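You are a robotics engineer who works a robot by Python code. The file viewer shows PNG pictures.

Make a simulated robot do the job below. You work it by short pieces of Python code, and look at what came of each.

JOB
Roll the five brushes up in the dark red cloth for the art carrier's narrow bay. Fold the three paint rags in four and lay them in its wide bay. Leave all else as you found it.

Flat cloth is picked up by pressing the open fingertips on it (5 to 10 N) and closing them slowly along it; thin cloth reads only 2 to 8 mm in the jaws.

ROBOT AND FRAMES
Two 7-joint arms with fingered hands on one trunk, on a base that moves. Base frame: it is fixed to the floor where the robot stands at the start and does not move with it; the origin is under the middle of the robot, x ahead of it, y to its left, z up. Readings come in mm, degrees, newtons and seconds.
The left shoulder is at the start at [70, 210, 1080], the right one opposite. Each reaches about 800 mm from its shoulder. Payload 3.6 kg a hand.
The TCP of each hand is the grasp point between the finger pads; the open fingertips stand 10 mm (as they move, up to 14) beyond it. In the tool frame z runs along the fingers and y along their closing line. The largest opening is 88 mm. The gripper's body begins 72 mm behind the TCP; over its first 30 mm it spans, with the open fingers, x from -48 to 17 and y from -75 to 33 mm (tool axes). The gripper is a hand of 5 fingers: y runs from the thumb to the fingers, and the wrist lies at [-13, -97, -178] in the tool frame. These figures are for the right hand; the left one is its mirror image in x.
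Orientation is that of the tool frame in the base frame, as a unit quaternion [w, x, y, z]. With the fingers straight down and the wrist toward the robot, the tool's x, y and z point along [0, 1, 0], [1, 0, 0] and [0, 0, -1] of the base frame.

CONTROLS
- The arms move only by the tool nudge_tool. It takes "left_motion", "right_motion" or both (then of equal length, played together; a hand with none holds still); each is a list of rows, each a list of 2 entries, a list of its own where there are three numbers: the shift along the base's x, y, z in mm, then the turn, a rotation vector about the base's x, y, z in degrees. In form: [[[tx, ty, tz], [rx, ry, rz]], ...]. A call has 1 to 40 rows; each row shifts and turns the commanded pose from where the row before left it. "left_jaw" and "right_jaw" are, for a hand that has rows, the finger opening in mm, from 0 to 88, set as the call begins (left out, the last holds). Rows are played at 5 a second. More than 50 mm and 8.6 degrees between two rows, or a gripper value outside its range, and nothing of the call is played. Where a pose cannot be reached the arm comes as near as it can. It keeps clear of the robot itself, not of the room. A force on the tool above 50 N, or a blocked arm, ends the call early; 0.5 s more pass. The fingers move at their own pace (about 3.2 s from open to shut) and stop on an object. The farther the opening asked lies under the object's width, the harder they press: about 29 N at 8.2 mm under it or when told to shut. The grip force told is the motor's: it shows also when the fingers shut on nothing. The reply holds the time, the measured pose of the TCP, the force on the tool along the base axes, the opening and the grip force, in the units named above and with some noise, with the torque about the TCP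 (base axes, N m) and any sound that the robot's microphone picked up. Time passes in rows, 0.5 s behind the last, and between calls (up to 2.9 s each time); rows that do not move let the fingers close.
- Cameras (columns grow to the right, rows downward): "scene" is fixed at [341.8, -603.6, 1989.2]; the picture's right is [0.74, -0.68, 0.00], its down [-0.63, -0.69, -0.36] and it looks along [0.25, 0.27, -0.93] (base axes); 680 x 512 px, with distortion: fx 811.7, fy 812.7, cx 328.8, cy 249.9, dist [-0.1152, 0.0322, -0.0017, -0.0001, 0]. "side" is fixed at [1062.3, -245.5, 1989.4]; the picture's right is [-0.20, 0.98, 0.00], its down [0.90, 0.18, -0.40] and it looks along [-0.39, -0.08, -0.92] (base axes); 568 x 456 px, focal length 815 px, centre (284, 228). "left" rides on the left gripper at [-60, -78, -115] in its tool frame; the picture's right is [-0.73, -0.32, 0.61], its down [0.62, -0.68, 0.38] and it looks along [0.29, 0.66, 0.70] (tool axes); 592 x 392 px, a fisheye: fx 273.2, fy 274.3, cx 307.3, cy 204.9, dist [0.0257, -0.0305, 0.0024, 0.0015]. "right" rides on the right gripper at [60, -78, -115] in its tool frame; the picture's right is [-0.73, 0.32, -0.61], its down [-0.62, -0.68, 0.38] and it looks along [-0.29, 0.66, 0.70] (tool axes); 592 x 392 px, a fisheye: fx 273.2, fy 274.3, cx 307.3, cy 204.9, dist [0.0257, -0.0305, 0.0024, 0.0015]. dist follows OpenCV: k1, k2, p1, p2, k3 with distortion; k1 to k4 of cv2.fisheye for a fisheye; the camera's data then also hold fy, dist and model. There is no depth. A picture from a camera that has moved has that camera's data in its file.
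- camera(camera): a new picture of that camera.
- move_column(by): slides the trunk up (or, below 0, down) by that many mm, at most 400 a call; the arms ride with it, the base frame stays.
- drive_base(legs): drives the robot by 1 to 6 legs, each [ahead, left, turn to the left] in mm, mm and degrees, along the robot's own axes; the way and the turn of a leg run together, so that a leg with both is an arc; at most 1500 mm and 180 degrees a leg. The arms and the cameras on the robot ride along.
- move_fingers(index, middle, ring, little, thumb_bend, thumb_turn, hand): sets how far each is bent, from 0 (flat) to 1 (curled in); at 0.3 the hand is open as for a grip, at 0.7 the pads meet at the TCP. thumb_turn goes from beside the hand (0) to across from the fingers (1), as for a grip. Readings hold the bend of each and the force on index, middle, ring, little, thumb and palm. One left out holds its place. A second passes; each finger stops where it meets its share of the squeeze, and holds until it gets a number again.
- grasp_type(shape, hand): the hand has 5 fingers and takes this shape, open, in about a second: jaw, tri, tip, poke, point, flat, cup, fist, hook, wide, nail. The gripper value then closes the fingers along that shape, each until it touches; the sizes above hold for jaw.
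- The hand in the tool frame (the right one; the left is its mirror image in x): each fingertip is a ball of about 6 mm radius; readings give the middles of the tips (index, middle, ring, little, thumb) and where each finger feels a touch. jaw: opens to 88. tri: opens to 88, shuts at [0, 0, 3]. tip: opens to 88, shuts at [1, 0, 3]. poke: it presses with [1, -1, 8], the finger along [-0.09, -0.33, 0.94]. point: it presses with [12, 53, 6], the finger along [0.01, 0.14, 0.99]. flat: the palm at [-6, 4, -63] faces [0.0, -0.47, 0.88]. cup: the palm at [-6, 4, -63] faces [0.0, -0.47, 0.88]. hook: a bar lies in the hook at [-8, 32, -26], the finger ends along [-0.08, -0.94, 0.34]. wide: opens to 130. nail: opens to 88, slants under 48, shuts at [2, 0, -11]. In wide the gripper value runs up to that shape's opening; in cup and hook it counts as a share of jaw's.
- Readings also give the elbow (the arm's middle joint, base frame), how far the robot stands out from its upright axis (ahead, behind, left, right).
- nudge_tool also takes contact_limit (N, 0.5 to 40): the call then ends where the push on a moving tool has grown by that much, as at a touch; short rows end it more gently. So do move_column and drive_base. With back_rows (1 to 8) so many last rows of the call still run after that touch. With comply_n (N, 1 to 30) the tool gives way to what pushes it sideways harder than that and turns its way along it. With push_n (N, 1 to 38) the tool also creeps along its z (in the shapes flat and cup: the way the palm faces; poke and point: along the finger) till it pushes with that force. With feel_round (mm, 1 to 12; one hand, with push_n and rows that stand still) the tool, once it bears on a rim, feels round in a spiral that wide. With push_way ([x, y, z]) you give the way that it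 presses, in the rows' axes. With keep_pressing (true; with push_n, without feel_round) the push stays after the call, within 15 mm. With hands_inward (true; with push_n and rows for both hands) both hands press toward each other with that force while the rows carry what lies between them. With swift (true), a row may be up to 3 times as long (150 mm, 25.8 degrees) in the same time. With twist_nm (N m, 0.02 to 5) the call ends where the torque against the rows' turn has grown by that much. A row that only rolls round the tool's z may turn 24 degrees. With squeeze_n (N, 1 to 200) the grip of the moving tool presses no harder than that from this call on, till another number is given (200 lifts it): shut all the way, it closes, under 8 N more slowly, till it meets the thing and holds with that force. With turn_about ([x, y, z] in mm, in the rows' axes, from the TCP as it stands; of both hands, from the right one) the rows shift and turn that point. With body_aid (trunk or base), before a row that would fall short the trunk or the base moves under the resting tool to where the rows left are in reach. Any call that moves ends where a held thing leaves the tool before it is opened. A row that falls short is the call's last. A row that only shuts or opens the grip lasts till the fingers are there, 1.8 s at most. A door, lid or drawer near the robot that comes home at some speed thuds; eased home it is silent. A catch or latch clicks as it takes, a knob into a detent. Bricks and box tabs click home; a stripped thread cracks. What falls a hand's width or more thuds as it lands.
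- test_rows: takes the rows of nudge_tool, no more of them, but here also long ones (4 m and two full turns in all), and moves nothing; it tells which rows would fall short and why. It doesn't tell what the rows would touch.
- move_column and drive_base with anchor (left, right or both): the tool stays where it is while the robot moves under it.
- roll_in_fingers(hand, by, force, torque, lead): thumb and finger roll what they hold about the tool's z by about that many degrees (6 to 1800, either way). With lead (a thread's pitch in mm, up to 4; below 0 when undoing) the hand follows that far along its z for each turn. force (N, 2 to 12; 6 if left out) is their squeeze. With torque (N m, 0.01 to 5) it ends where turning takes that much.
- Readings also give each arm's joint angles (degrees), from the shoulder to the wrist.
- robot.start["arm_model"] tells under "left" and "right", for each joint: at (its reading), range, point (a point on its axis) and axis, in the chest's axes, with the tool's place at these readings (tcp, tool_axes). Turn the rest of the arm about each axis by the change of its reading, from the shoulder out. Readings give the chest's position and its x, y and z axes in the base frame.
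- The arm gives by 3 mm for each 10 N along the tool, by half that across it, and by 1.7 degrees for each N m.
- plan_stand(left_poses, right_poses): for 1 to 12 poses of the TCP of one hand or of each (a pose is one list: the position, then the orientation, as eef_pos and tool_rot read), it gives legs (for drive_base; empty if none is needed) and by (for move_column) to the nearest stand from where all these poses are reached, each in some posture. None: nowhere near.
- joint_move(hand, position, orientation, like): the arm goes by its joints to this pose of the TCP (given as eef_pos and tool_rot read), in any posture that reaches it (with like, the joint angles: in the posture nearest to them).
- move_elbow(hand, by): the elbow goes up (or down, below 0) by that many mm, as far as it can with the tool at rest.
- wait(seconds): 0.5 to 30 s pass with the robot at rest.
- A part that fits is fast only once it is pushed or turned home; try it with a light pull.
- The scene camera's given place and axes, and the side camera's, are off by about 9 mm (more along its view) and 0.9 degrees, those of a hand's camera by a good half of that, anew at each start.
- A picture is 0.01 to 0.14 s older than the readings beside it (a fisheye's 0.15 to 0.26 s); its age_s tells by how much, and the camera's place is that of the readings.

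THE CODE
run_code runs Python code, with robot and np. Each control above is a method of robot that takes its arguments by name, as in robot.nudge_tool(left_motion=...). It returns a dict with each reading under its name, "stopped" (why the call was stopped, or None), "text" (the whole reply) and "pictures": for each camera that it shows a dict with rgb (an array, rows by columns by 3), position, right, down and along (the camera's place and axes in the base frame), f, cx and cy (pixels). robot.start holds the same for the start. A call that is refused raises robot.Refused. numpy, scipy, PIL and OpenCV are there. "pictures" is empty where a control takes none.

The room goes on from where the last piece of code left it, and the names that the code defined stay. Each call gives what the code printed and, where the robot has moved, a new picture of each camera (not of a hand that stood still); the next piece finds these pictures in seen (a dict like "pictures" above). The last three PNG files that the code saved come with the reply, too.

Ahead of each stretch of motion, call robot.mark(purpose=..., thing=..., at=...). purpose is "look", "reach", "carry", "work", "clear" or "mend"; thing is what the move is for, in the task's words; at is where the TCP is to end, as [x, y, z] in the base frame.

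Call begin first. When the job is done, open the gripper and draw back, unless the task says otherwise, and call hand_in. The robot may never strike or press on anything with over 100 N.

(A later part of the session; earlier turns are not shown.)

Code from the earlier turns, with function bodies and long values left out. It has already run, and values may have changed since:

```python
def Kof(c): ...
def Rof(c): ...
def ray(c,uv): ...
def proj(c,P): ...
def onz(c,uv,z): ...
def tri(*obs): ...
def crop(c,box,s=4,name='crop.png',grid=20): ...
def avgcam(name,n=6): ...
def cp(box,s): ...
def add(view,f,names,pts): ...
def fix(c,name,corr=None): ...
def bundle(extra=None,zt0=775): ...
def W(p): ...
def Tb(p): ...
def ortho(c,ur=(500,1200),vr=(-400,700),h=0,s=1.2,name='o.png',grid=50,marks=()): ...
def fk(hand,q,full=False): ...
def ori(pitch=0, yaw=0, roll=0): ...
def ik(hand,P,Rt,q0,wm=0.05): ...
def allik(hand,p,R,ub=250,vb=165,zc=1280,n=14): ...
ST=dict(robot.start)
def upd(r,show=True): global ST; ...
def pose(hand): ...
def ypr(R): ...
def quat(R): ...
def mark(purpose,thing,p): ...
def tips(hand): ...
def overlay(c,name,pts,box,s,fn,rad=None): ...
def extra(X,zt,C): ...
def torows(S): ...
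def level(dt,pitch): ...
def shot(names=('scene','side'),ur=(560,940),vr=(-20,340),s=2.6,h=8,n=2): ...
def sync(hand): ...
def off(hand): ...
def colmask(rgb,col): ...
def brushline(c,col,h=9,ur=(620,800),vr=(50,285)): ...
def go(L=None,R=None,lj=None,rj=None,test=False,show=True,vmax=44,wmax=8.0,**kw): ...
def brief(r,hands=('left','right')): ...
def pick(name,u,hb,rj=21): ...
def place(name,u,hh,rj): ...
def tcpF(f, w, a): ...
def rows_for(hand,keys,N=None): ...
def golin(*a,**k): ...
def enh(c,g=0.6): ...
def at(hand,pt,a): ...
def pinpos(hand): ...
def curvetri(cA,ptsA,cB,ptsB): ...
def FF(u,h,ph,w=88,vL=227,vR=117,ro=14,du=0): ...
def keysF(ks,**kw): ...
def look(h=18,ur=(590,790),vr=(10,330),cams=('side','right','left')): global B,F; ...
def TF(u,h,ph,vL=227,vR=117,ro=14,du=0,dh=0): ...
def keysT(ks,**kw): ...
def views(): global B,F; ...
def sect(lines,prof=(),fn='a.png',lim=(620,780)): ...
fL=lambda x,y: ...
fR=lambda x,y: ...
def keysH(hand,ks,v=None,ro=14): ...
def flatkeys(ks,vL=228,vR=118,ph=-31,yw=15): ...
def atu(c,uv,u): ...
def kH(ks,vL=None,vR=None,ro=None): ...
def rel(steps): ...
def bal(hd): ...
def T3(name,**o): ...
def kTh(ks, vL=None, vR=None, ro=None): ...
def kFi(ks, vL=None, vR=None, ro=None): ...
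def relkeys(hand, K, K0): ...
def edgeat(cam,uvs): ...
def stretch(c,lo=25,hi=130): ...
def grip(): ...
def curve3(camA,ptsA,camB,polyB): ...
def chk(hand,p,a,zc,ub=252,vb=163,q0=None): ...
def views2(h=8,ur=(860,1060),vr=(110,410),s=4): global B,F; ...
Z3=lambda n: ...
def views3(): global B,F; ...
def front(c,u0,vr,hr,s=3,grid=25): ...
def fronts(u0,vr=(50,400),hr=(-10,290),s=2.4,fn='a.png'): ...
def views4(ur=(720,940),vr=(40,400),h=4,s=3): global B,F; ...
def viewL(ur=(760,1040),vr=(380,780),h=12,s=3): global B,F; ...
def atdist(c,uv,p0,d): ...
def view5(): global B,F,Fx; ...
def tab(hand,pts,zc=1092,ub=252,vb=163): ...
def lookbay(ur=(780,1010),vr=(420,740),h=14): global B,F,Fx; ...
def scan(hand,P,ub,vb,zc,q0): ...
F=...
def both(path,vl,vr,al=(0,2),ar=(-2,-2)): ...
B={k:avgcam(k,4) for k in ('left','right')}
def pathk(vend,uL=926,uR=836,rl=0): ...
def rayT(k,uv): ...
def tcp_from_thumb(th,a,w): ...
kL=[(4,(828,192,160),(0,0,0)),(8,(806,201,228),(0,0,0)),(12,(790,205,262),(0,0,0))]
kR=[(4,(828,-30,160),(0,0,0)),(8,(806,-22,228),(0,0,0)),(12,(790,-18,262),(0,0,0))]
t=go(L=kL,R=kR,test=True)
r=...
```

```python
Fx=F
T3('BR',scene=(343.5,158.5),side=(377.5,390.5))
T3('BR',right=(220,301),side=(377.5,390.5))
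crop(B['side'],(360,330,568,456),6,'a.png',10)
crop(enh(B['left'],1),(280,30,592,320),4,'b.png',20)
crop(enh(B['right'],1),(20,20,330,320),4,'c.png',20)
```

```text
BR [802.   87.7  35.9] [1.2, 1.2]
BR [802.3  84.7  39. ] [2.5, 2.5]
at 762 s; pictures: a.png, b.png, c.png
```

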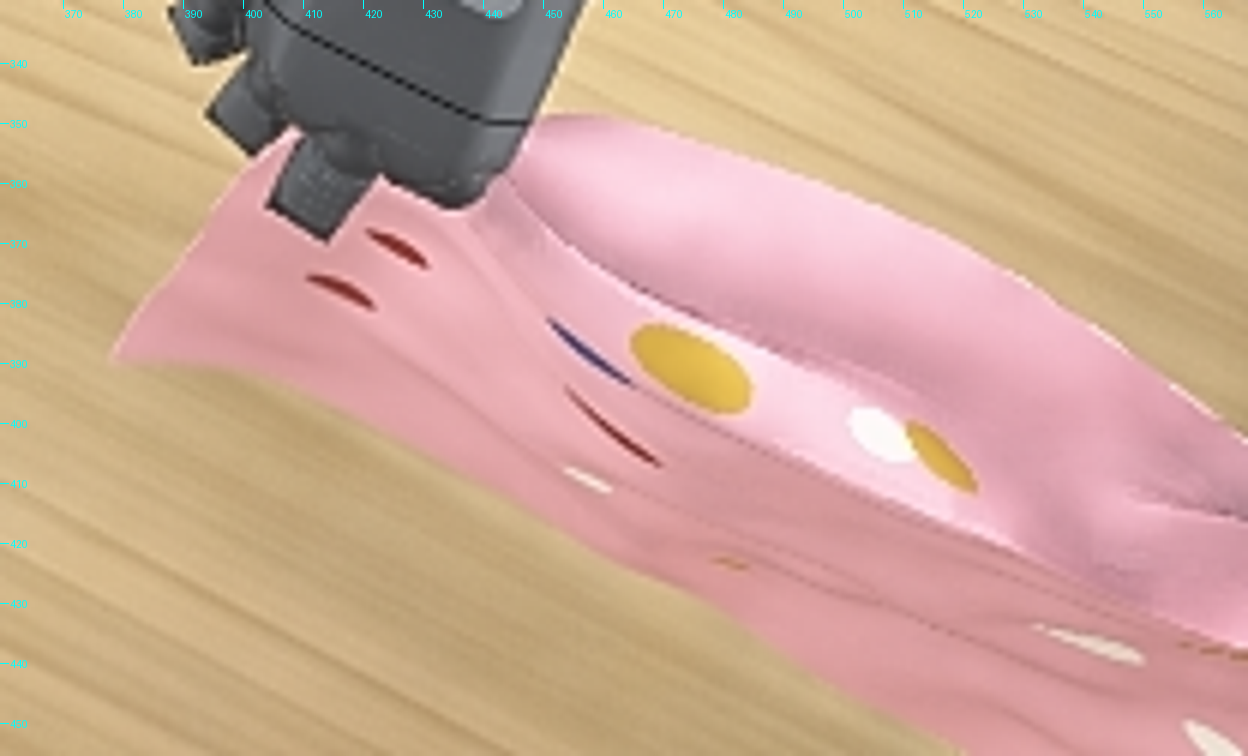

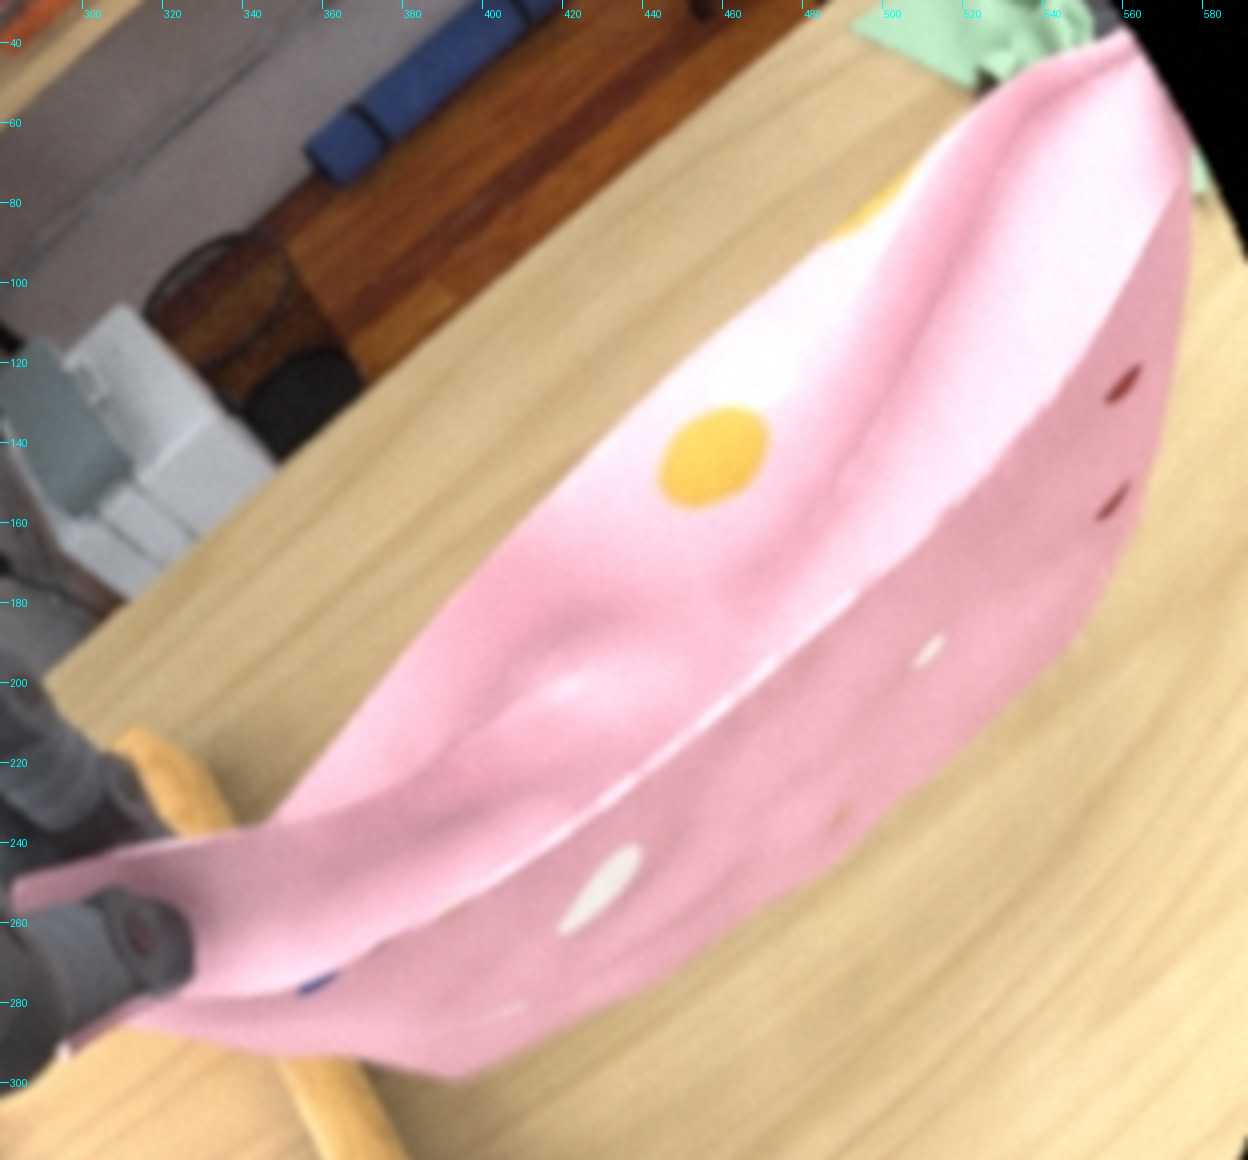

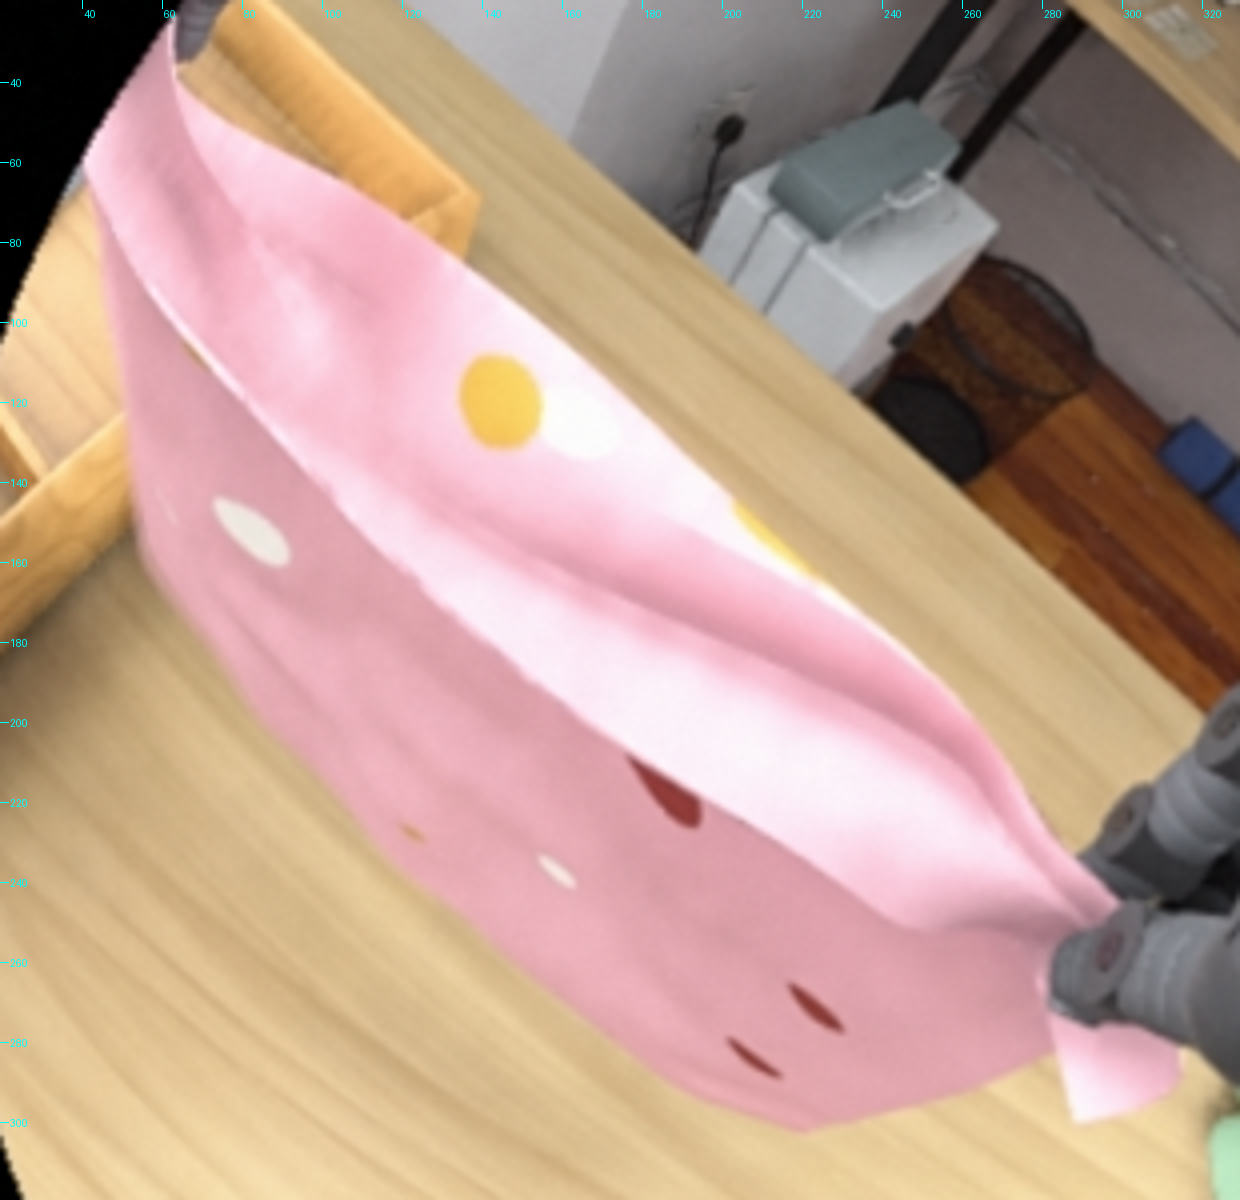

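```python
mark('work','pink paint rag',(913,340,92))
kL,kR=both([(3,806,228,0),(6,846,187,-2),(9,886,139,-4),(12,912,92,-5)],340,116,(0,0),(0,0))
t=go(L=kL,R=kR,test=True)
if 'every row' in t['text']:
    r=go(L=kL,R=kR)
views4((740,980),(60,400),3,3)
```

```text
12 every row is in reach
left fingertips at the last pose, as now bent (base frame): [[977.0, 46.0, 885.0], [978.0, 59.0, 885.0], [979.0, 77.0, 888.0], [982.0, 89.0, 898.0], [968.0, 53.0, 887.0]]
right fingertips at the last pose, as now bent (base frame): [[910.0, -156.0, 884.0], [906.0, -170.0, 884.0], [897.0, -182.0, 888.0], [893.0, -195.0, 898.0], [897.0, -157.0, 885.0]]
t 765.3 stopped None
 L p [911.8 340.1  91.8] pyr [-4.7 -0.  -0.2] F [ 0.2 -0.   1.1] w 0.0 g 28.9 ff [0.1, 0.0, 0.0, 0.0, 0.0, 0.1] q [94, 35, -119, 94, 43, -49, 86] touch None
 R p [911.5 116.4  91.9] pyr [-4.9  0.1  0.1] F [-0.2 -0.1  0. ] w 0.0 g 29.4 ff [0.1, 0.0, 0.0, 0.0, 0.1, 0.1] q [96, 22, -123, 90, 46, -51, 95] touch None
at 766 s; pictures: scene, right, left, side, c.png, b.png, a.png
```

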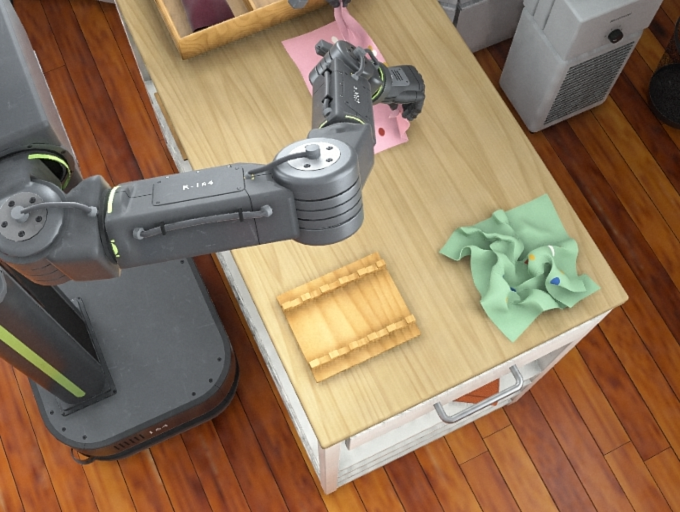

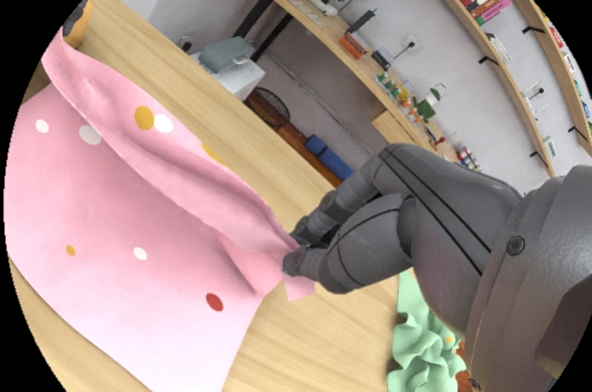

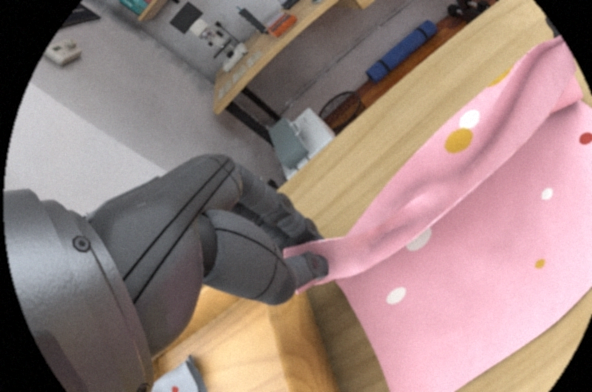

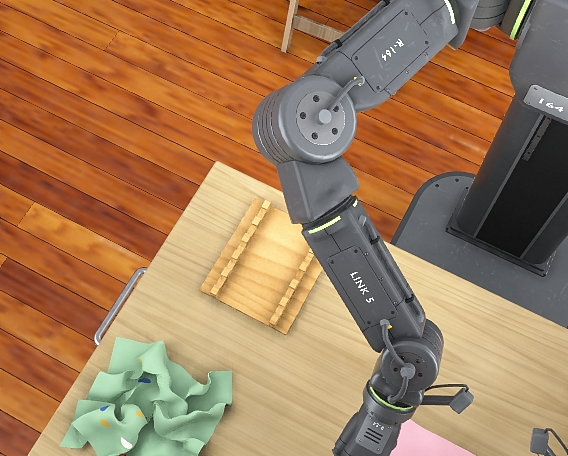

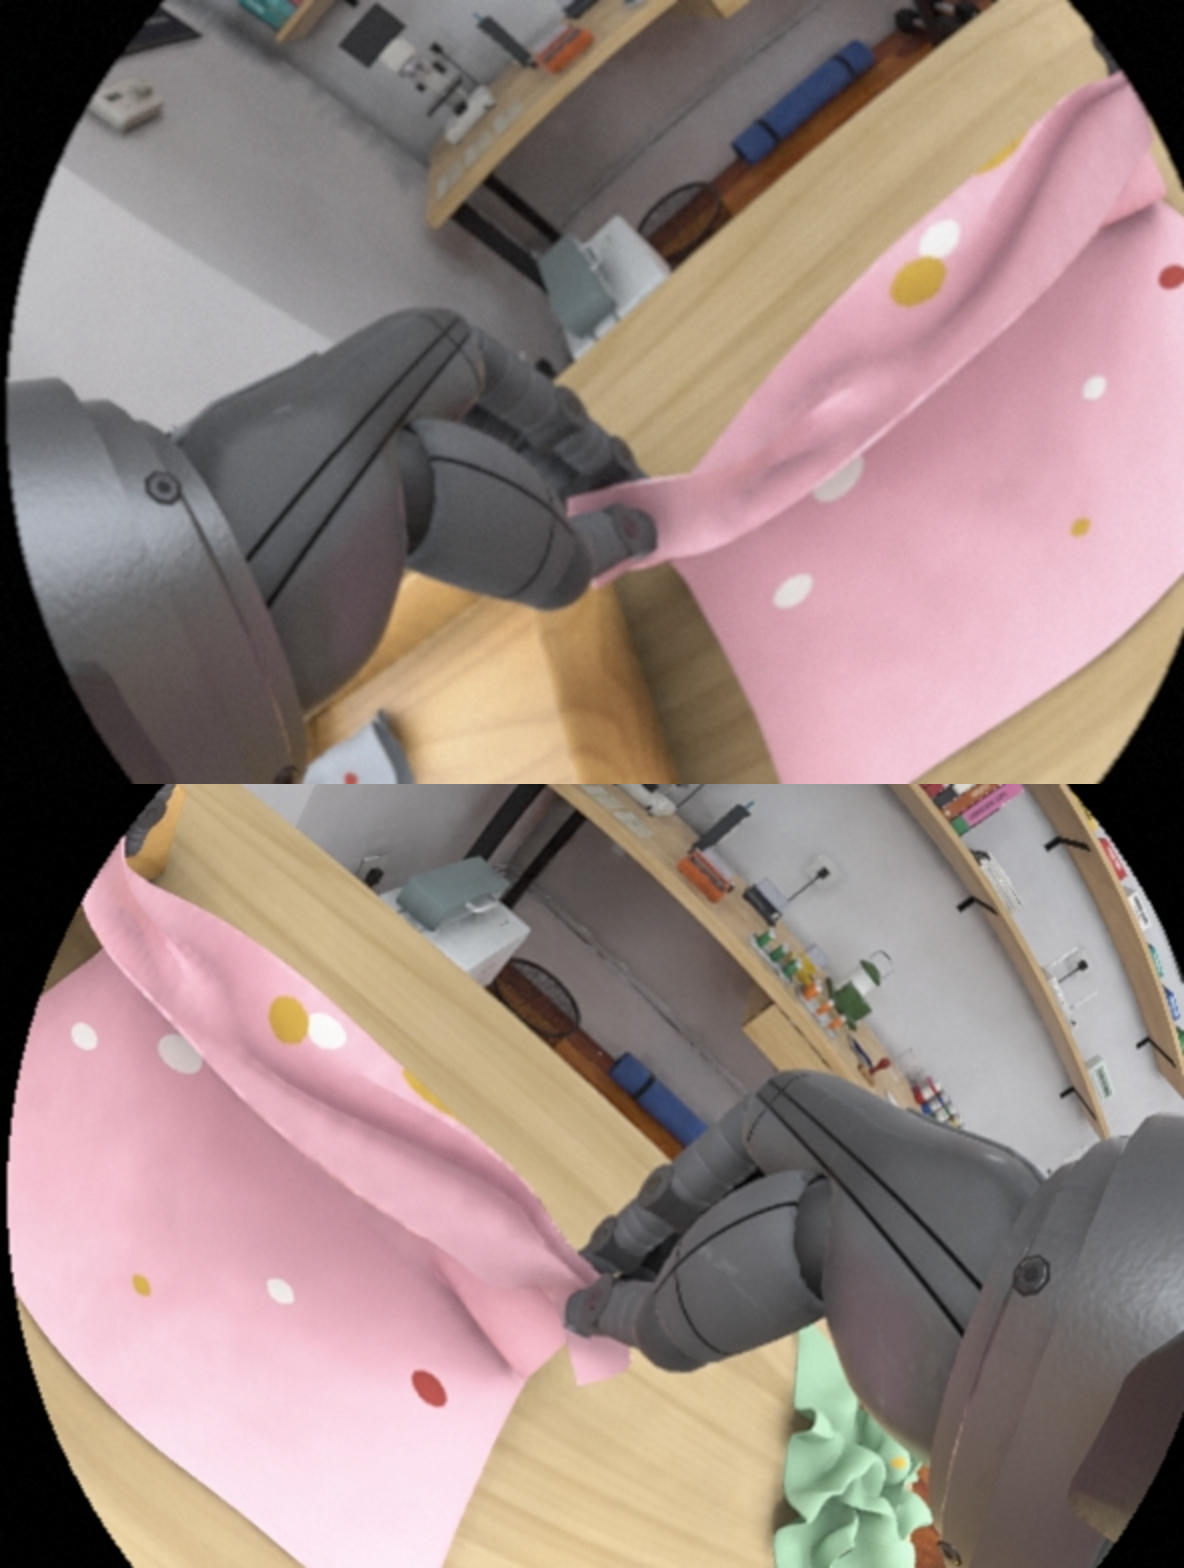

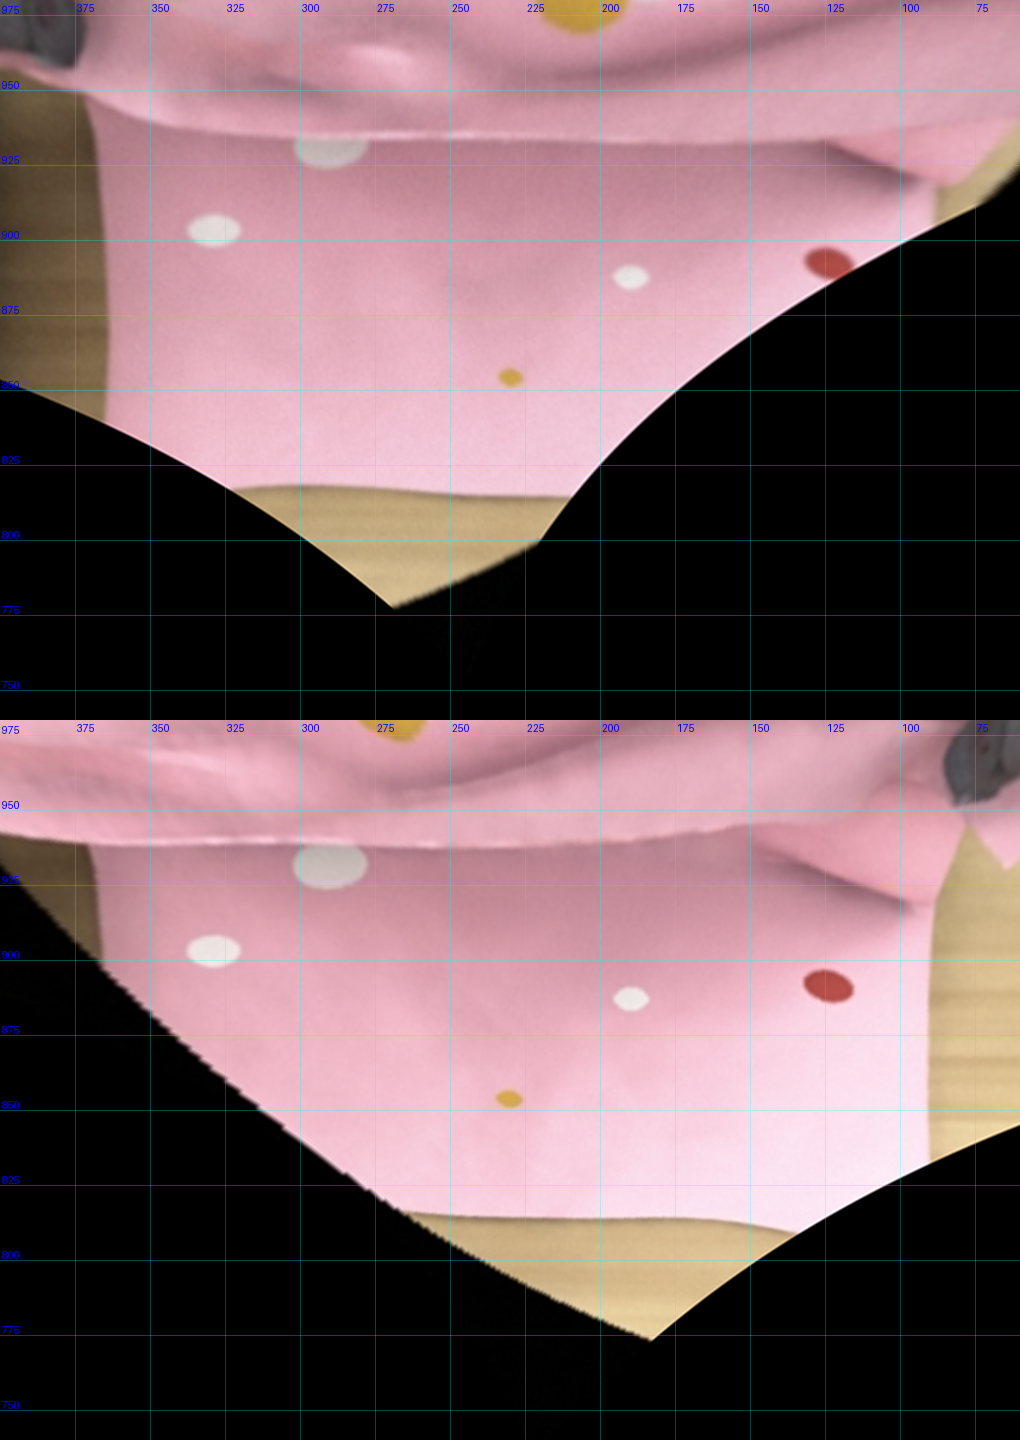

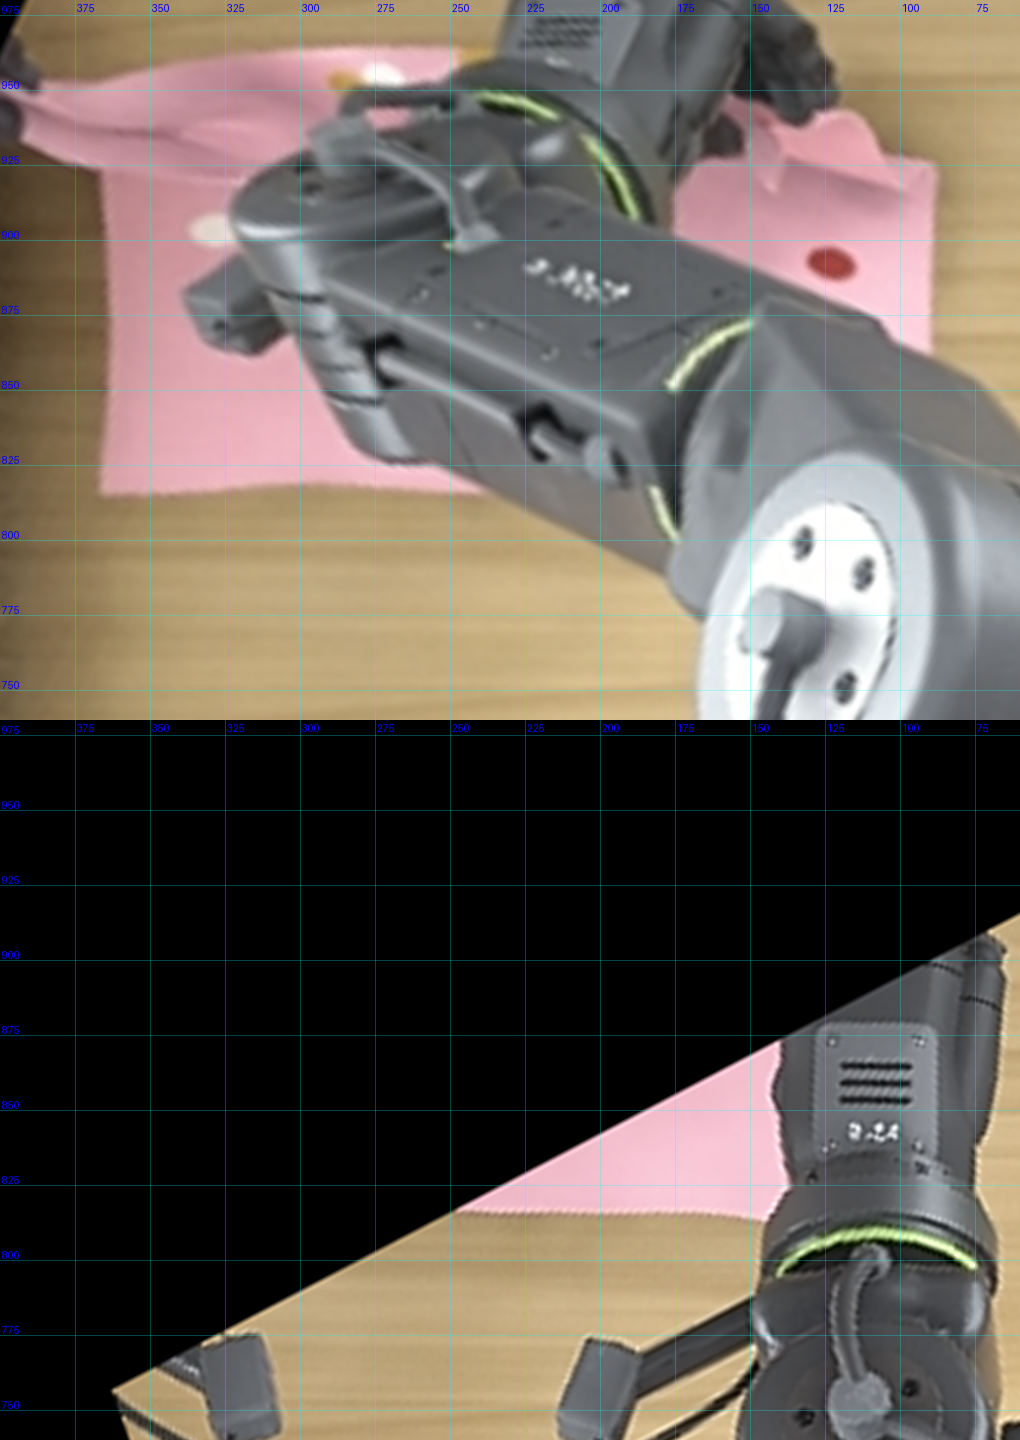

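```python
crop(enh(avgcam('right',6),1.1),(170,190,340,392),5,'a.png',10)
crop(avgcam('scene',6),(350,70,440,170),10,'b.png',10)
crop(enh(avgcam('left',6),1.1),(480,20,592,170),7,'c.png',10)
```

```text
at 766 s; pictures: a.png, b.png, c.png
```

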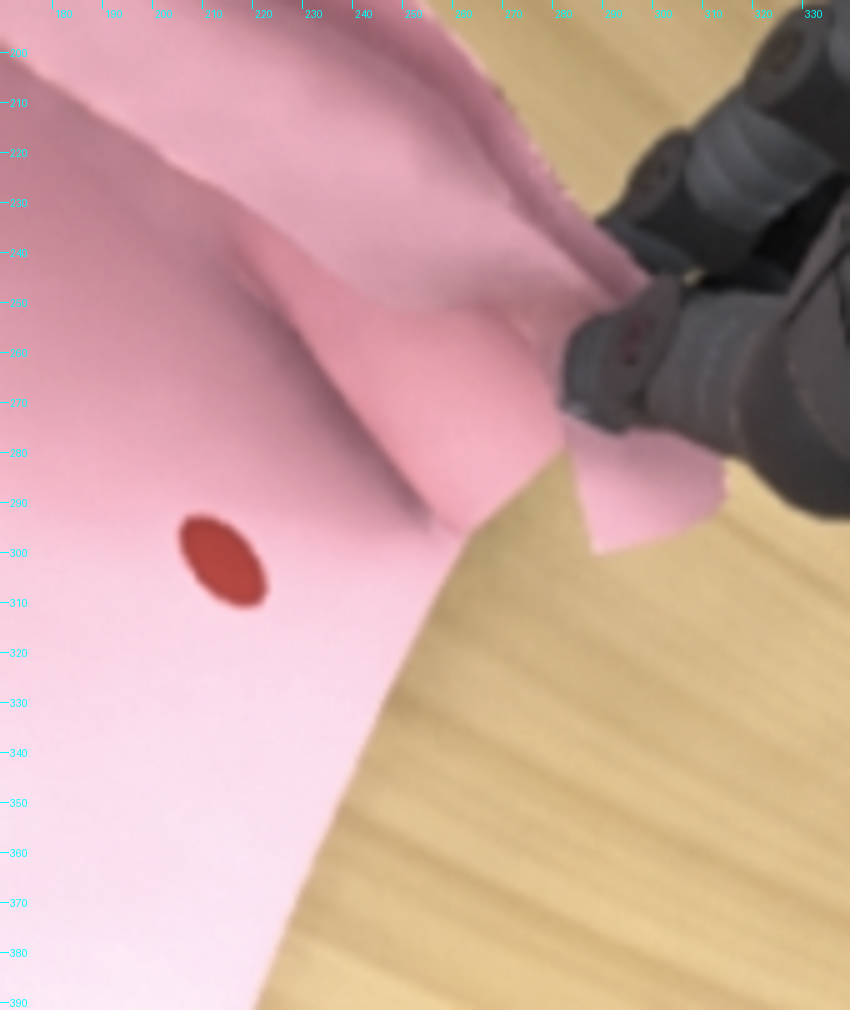

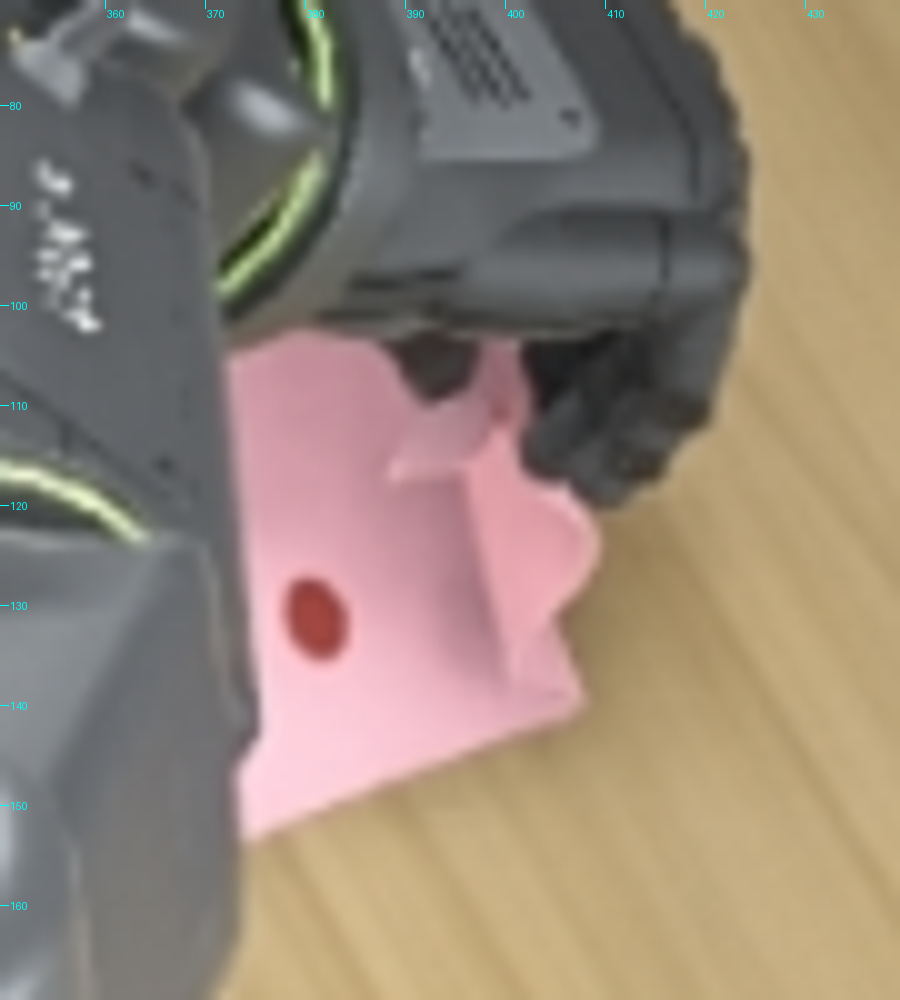

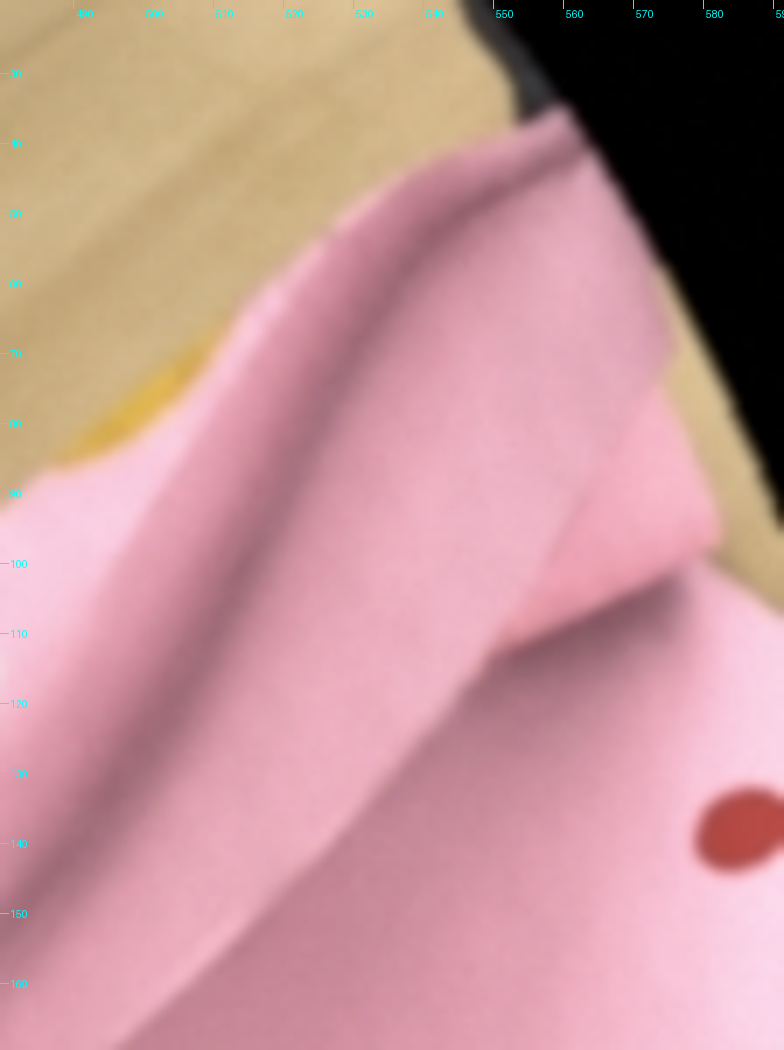

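```python
qLf=[88,23,-125,58,-28,44,98]; qRf=[86,2,-125,64,-36,33,113]
for zc in (1110,1150,1187):
    for u in (915,932):
        for rl,yw in ((0,-90),(4,-90),(0,-82)):
            print(zc,u,rl,yw,scan('left',[((u,230,15),(0,yw,rl))],301,350,zc,qLf),scan('left',[((u,230,15),(0,yw,rl))],301,300,zc,qLf),scan('left',[((u,230,15),(0,yw,rl))],301,250,zc,qLf),scan('left',[((u,230,15),(0,yw,rl))],301,188,zc,qLf))
    print('R',[scan('right',[((840,230,15),(0,92,0)),((835,545,45),(0,90,0))],301,vb,zc,qRf) for vb in (350,330)])
```

```text
1110 915 0 -90 [(11, 6, 11)] [(0, 13, 15)] [(0, 20, 36)] [(0, 21, 44)]
1110 915 4 -90 [(4, 5, 11)] [(0, 21, 34)] [(0, 27, 45)] [(0, 26, 52)]
1110 915 0 -82 [(3, 6, 11)] [(0, 22, 35)] [(0, 29, 46)] [(0, 29, 52)]
1110 932 0 -90 [(22, 6, 11)] [(10, 9, 11)] [(2, 9, 11)] [(0, 15, 30)]
1110 932 4 -90 [(14, 6, 11)] [(3, 9, 11)] [(0, 21, 32)] [(0, 23, 41)]
1110 932 0 -82 [(13, 6, 11)] [(2, 9, 11)] [(0, 24, 33)] [(0, 25, 42)]
R [[(0, 31, 78), (0, 12, 45)], [(0, 33, 78), (0, 7, 36)]]
1150 915 0 -90 [(18, 6, 11)] [(6, 9, 11)] [(0, 19, 25)] [(0, 21, 37)]
1150 915 4 -90 [(10, 6, 11)] [(0, 16, 22)] [(0, 28, 38)] [(0, 27, 46)]
1150 915 0 -82 [(9, 6, 11)] [(0, 17, 24)] [(0, 28, 39)] [(0, 29, 46)]
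1150 932 0 -90 [(28, 6, 11)] [(16, 9, 11)] [(8, 9, 11)] [(1, 10, 12)]
1150 932 4 -90 [(21, 6, 11)] [(9, 9, 11)] [(0, 12, 14)] [(0, 23, 33)]
1150 932 0 -82 [(20, 6, 11)] [(8, 9, 11)] [(0, 17, 19)] [(0, 25, 34)]
R [[(0, 33, 74), (0, 10, 39)], [(0, 35, 74), (0, 3, 29)]]
1187 915 0 -90 [(25, 6, 11)] [(13, 9, 11)] [(5, 9, 11)] [(0, 19, 24)]
1187 915 4 -90 [(18, 6, 11)] [(6, 9, 11)] [(0, 22, 26)] [(0, 26, 37)]
1187 915 0 -82 [(17, 6, 11)] [(5, 9, 11)] [(0, 23, 27)] [(0, 29, 38)]
1187 932 0 -90 [(36, 7, 11)] [(24, 9, 11)] [(15, 9, 11)] [(8, 9, 11)]
1187 932 4 -90 [(28, 7, 11)] [(16, 9, 11)] [(7, 9, 11)] [(0, 11, 13)]
1187 932 0 -82 [(27, 7, 11)] [(16, 9, 11)] [(7, 9, 11)] [(0, 16, 18)]
R [[(0, 34, 69), (0, 6, 30)], [(0, 35, 69), (3, 0, 20)]]
at 766 s; pictures: none, as the robot has not moved
```

```python
mark('work','pink paint rag',(874,340,20))
kL=[(3,(934,340,98),(-5,0,0)),(6,(925,340,84),(-4,0,0)),(9,(896,340,62),(-2,0,0)),(12,(878,340,38),(0,0,0)),(14,(875,340,26),(0,0,0))]
kR=[(3,(934,116,112),(-5,0,0)),(6,(920,116,98),(-4,0,0)),(9,(884,116,72),(-2,0,0)),(12,(860,116,42),(0,0,0)),(14,(855,116,26),(0,0,0))]
t=go(L=kL,R=kR,test=True)
if 'every row' in t['text']:
    r=go(L=kL,R=kR)
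views4((740,980),(60,400),5,3)
```

```text
14 every row is in reach
left fingertips at the last pose, as now bent (base frame): [[941.0, 57.0, 818.0], [942.0, 71.0, 819.0], [944.0, 88.0, 822.0], [947.0, 100.0, 832.0], [932.0, 64.0, 821.0]]
right fingertips at the last pose, as now bent (base frame): [[855.0, -139.0, 818.0], [852.0, -153.0, 817.0], [843.0, -165.0, 822.0], [840.0, -178.0, 832.0], [843.0, -140.0, 820.0]]
t 769.1 stopped None
 L p [874.9 341.   28. ] pyr [0.  0.1 0.2] F [1.2 0.3 3.8] w 0.0 g 28.6 ff [0.0, 0.0, 0.1, 0.0, 0.0, 0.0] q [87, 35, -120, 94, 39, -48, 89] touch None
 R p [854.4 117.   26.3] pyr [-0.1  0.1  0.1] F [ 0.5 -0.3 -0.5] w 0.0 g 29.0 ff [0.1, 0.1, 0.0, 0.1, 0.1, 0.0] q [90, 22, -126, 95, 40, -53, 102] touch None
at 769 s; pictures: scene, right, left, side, c.png, b.png, a.png
```

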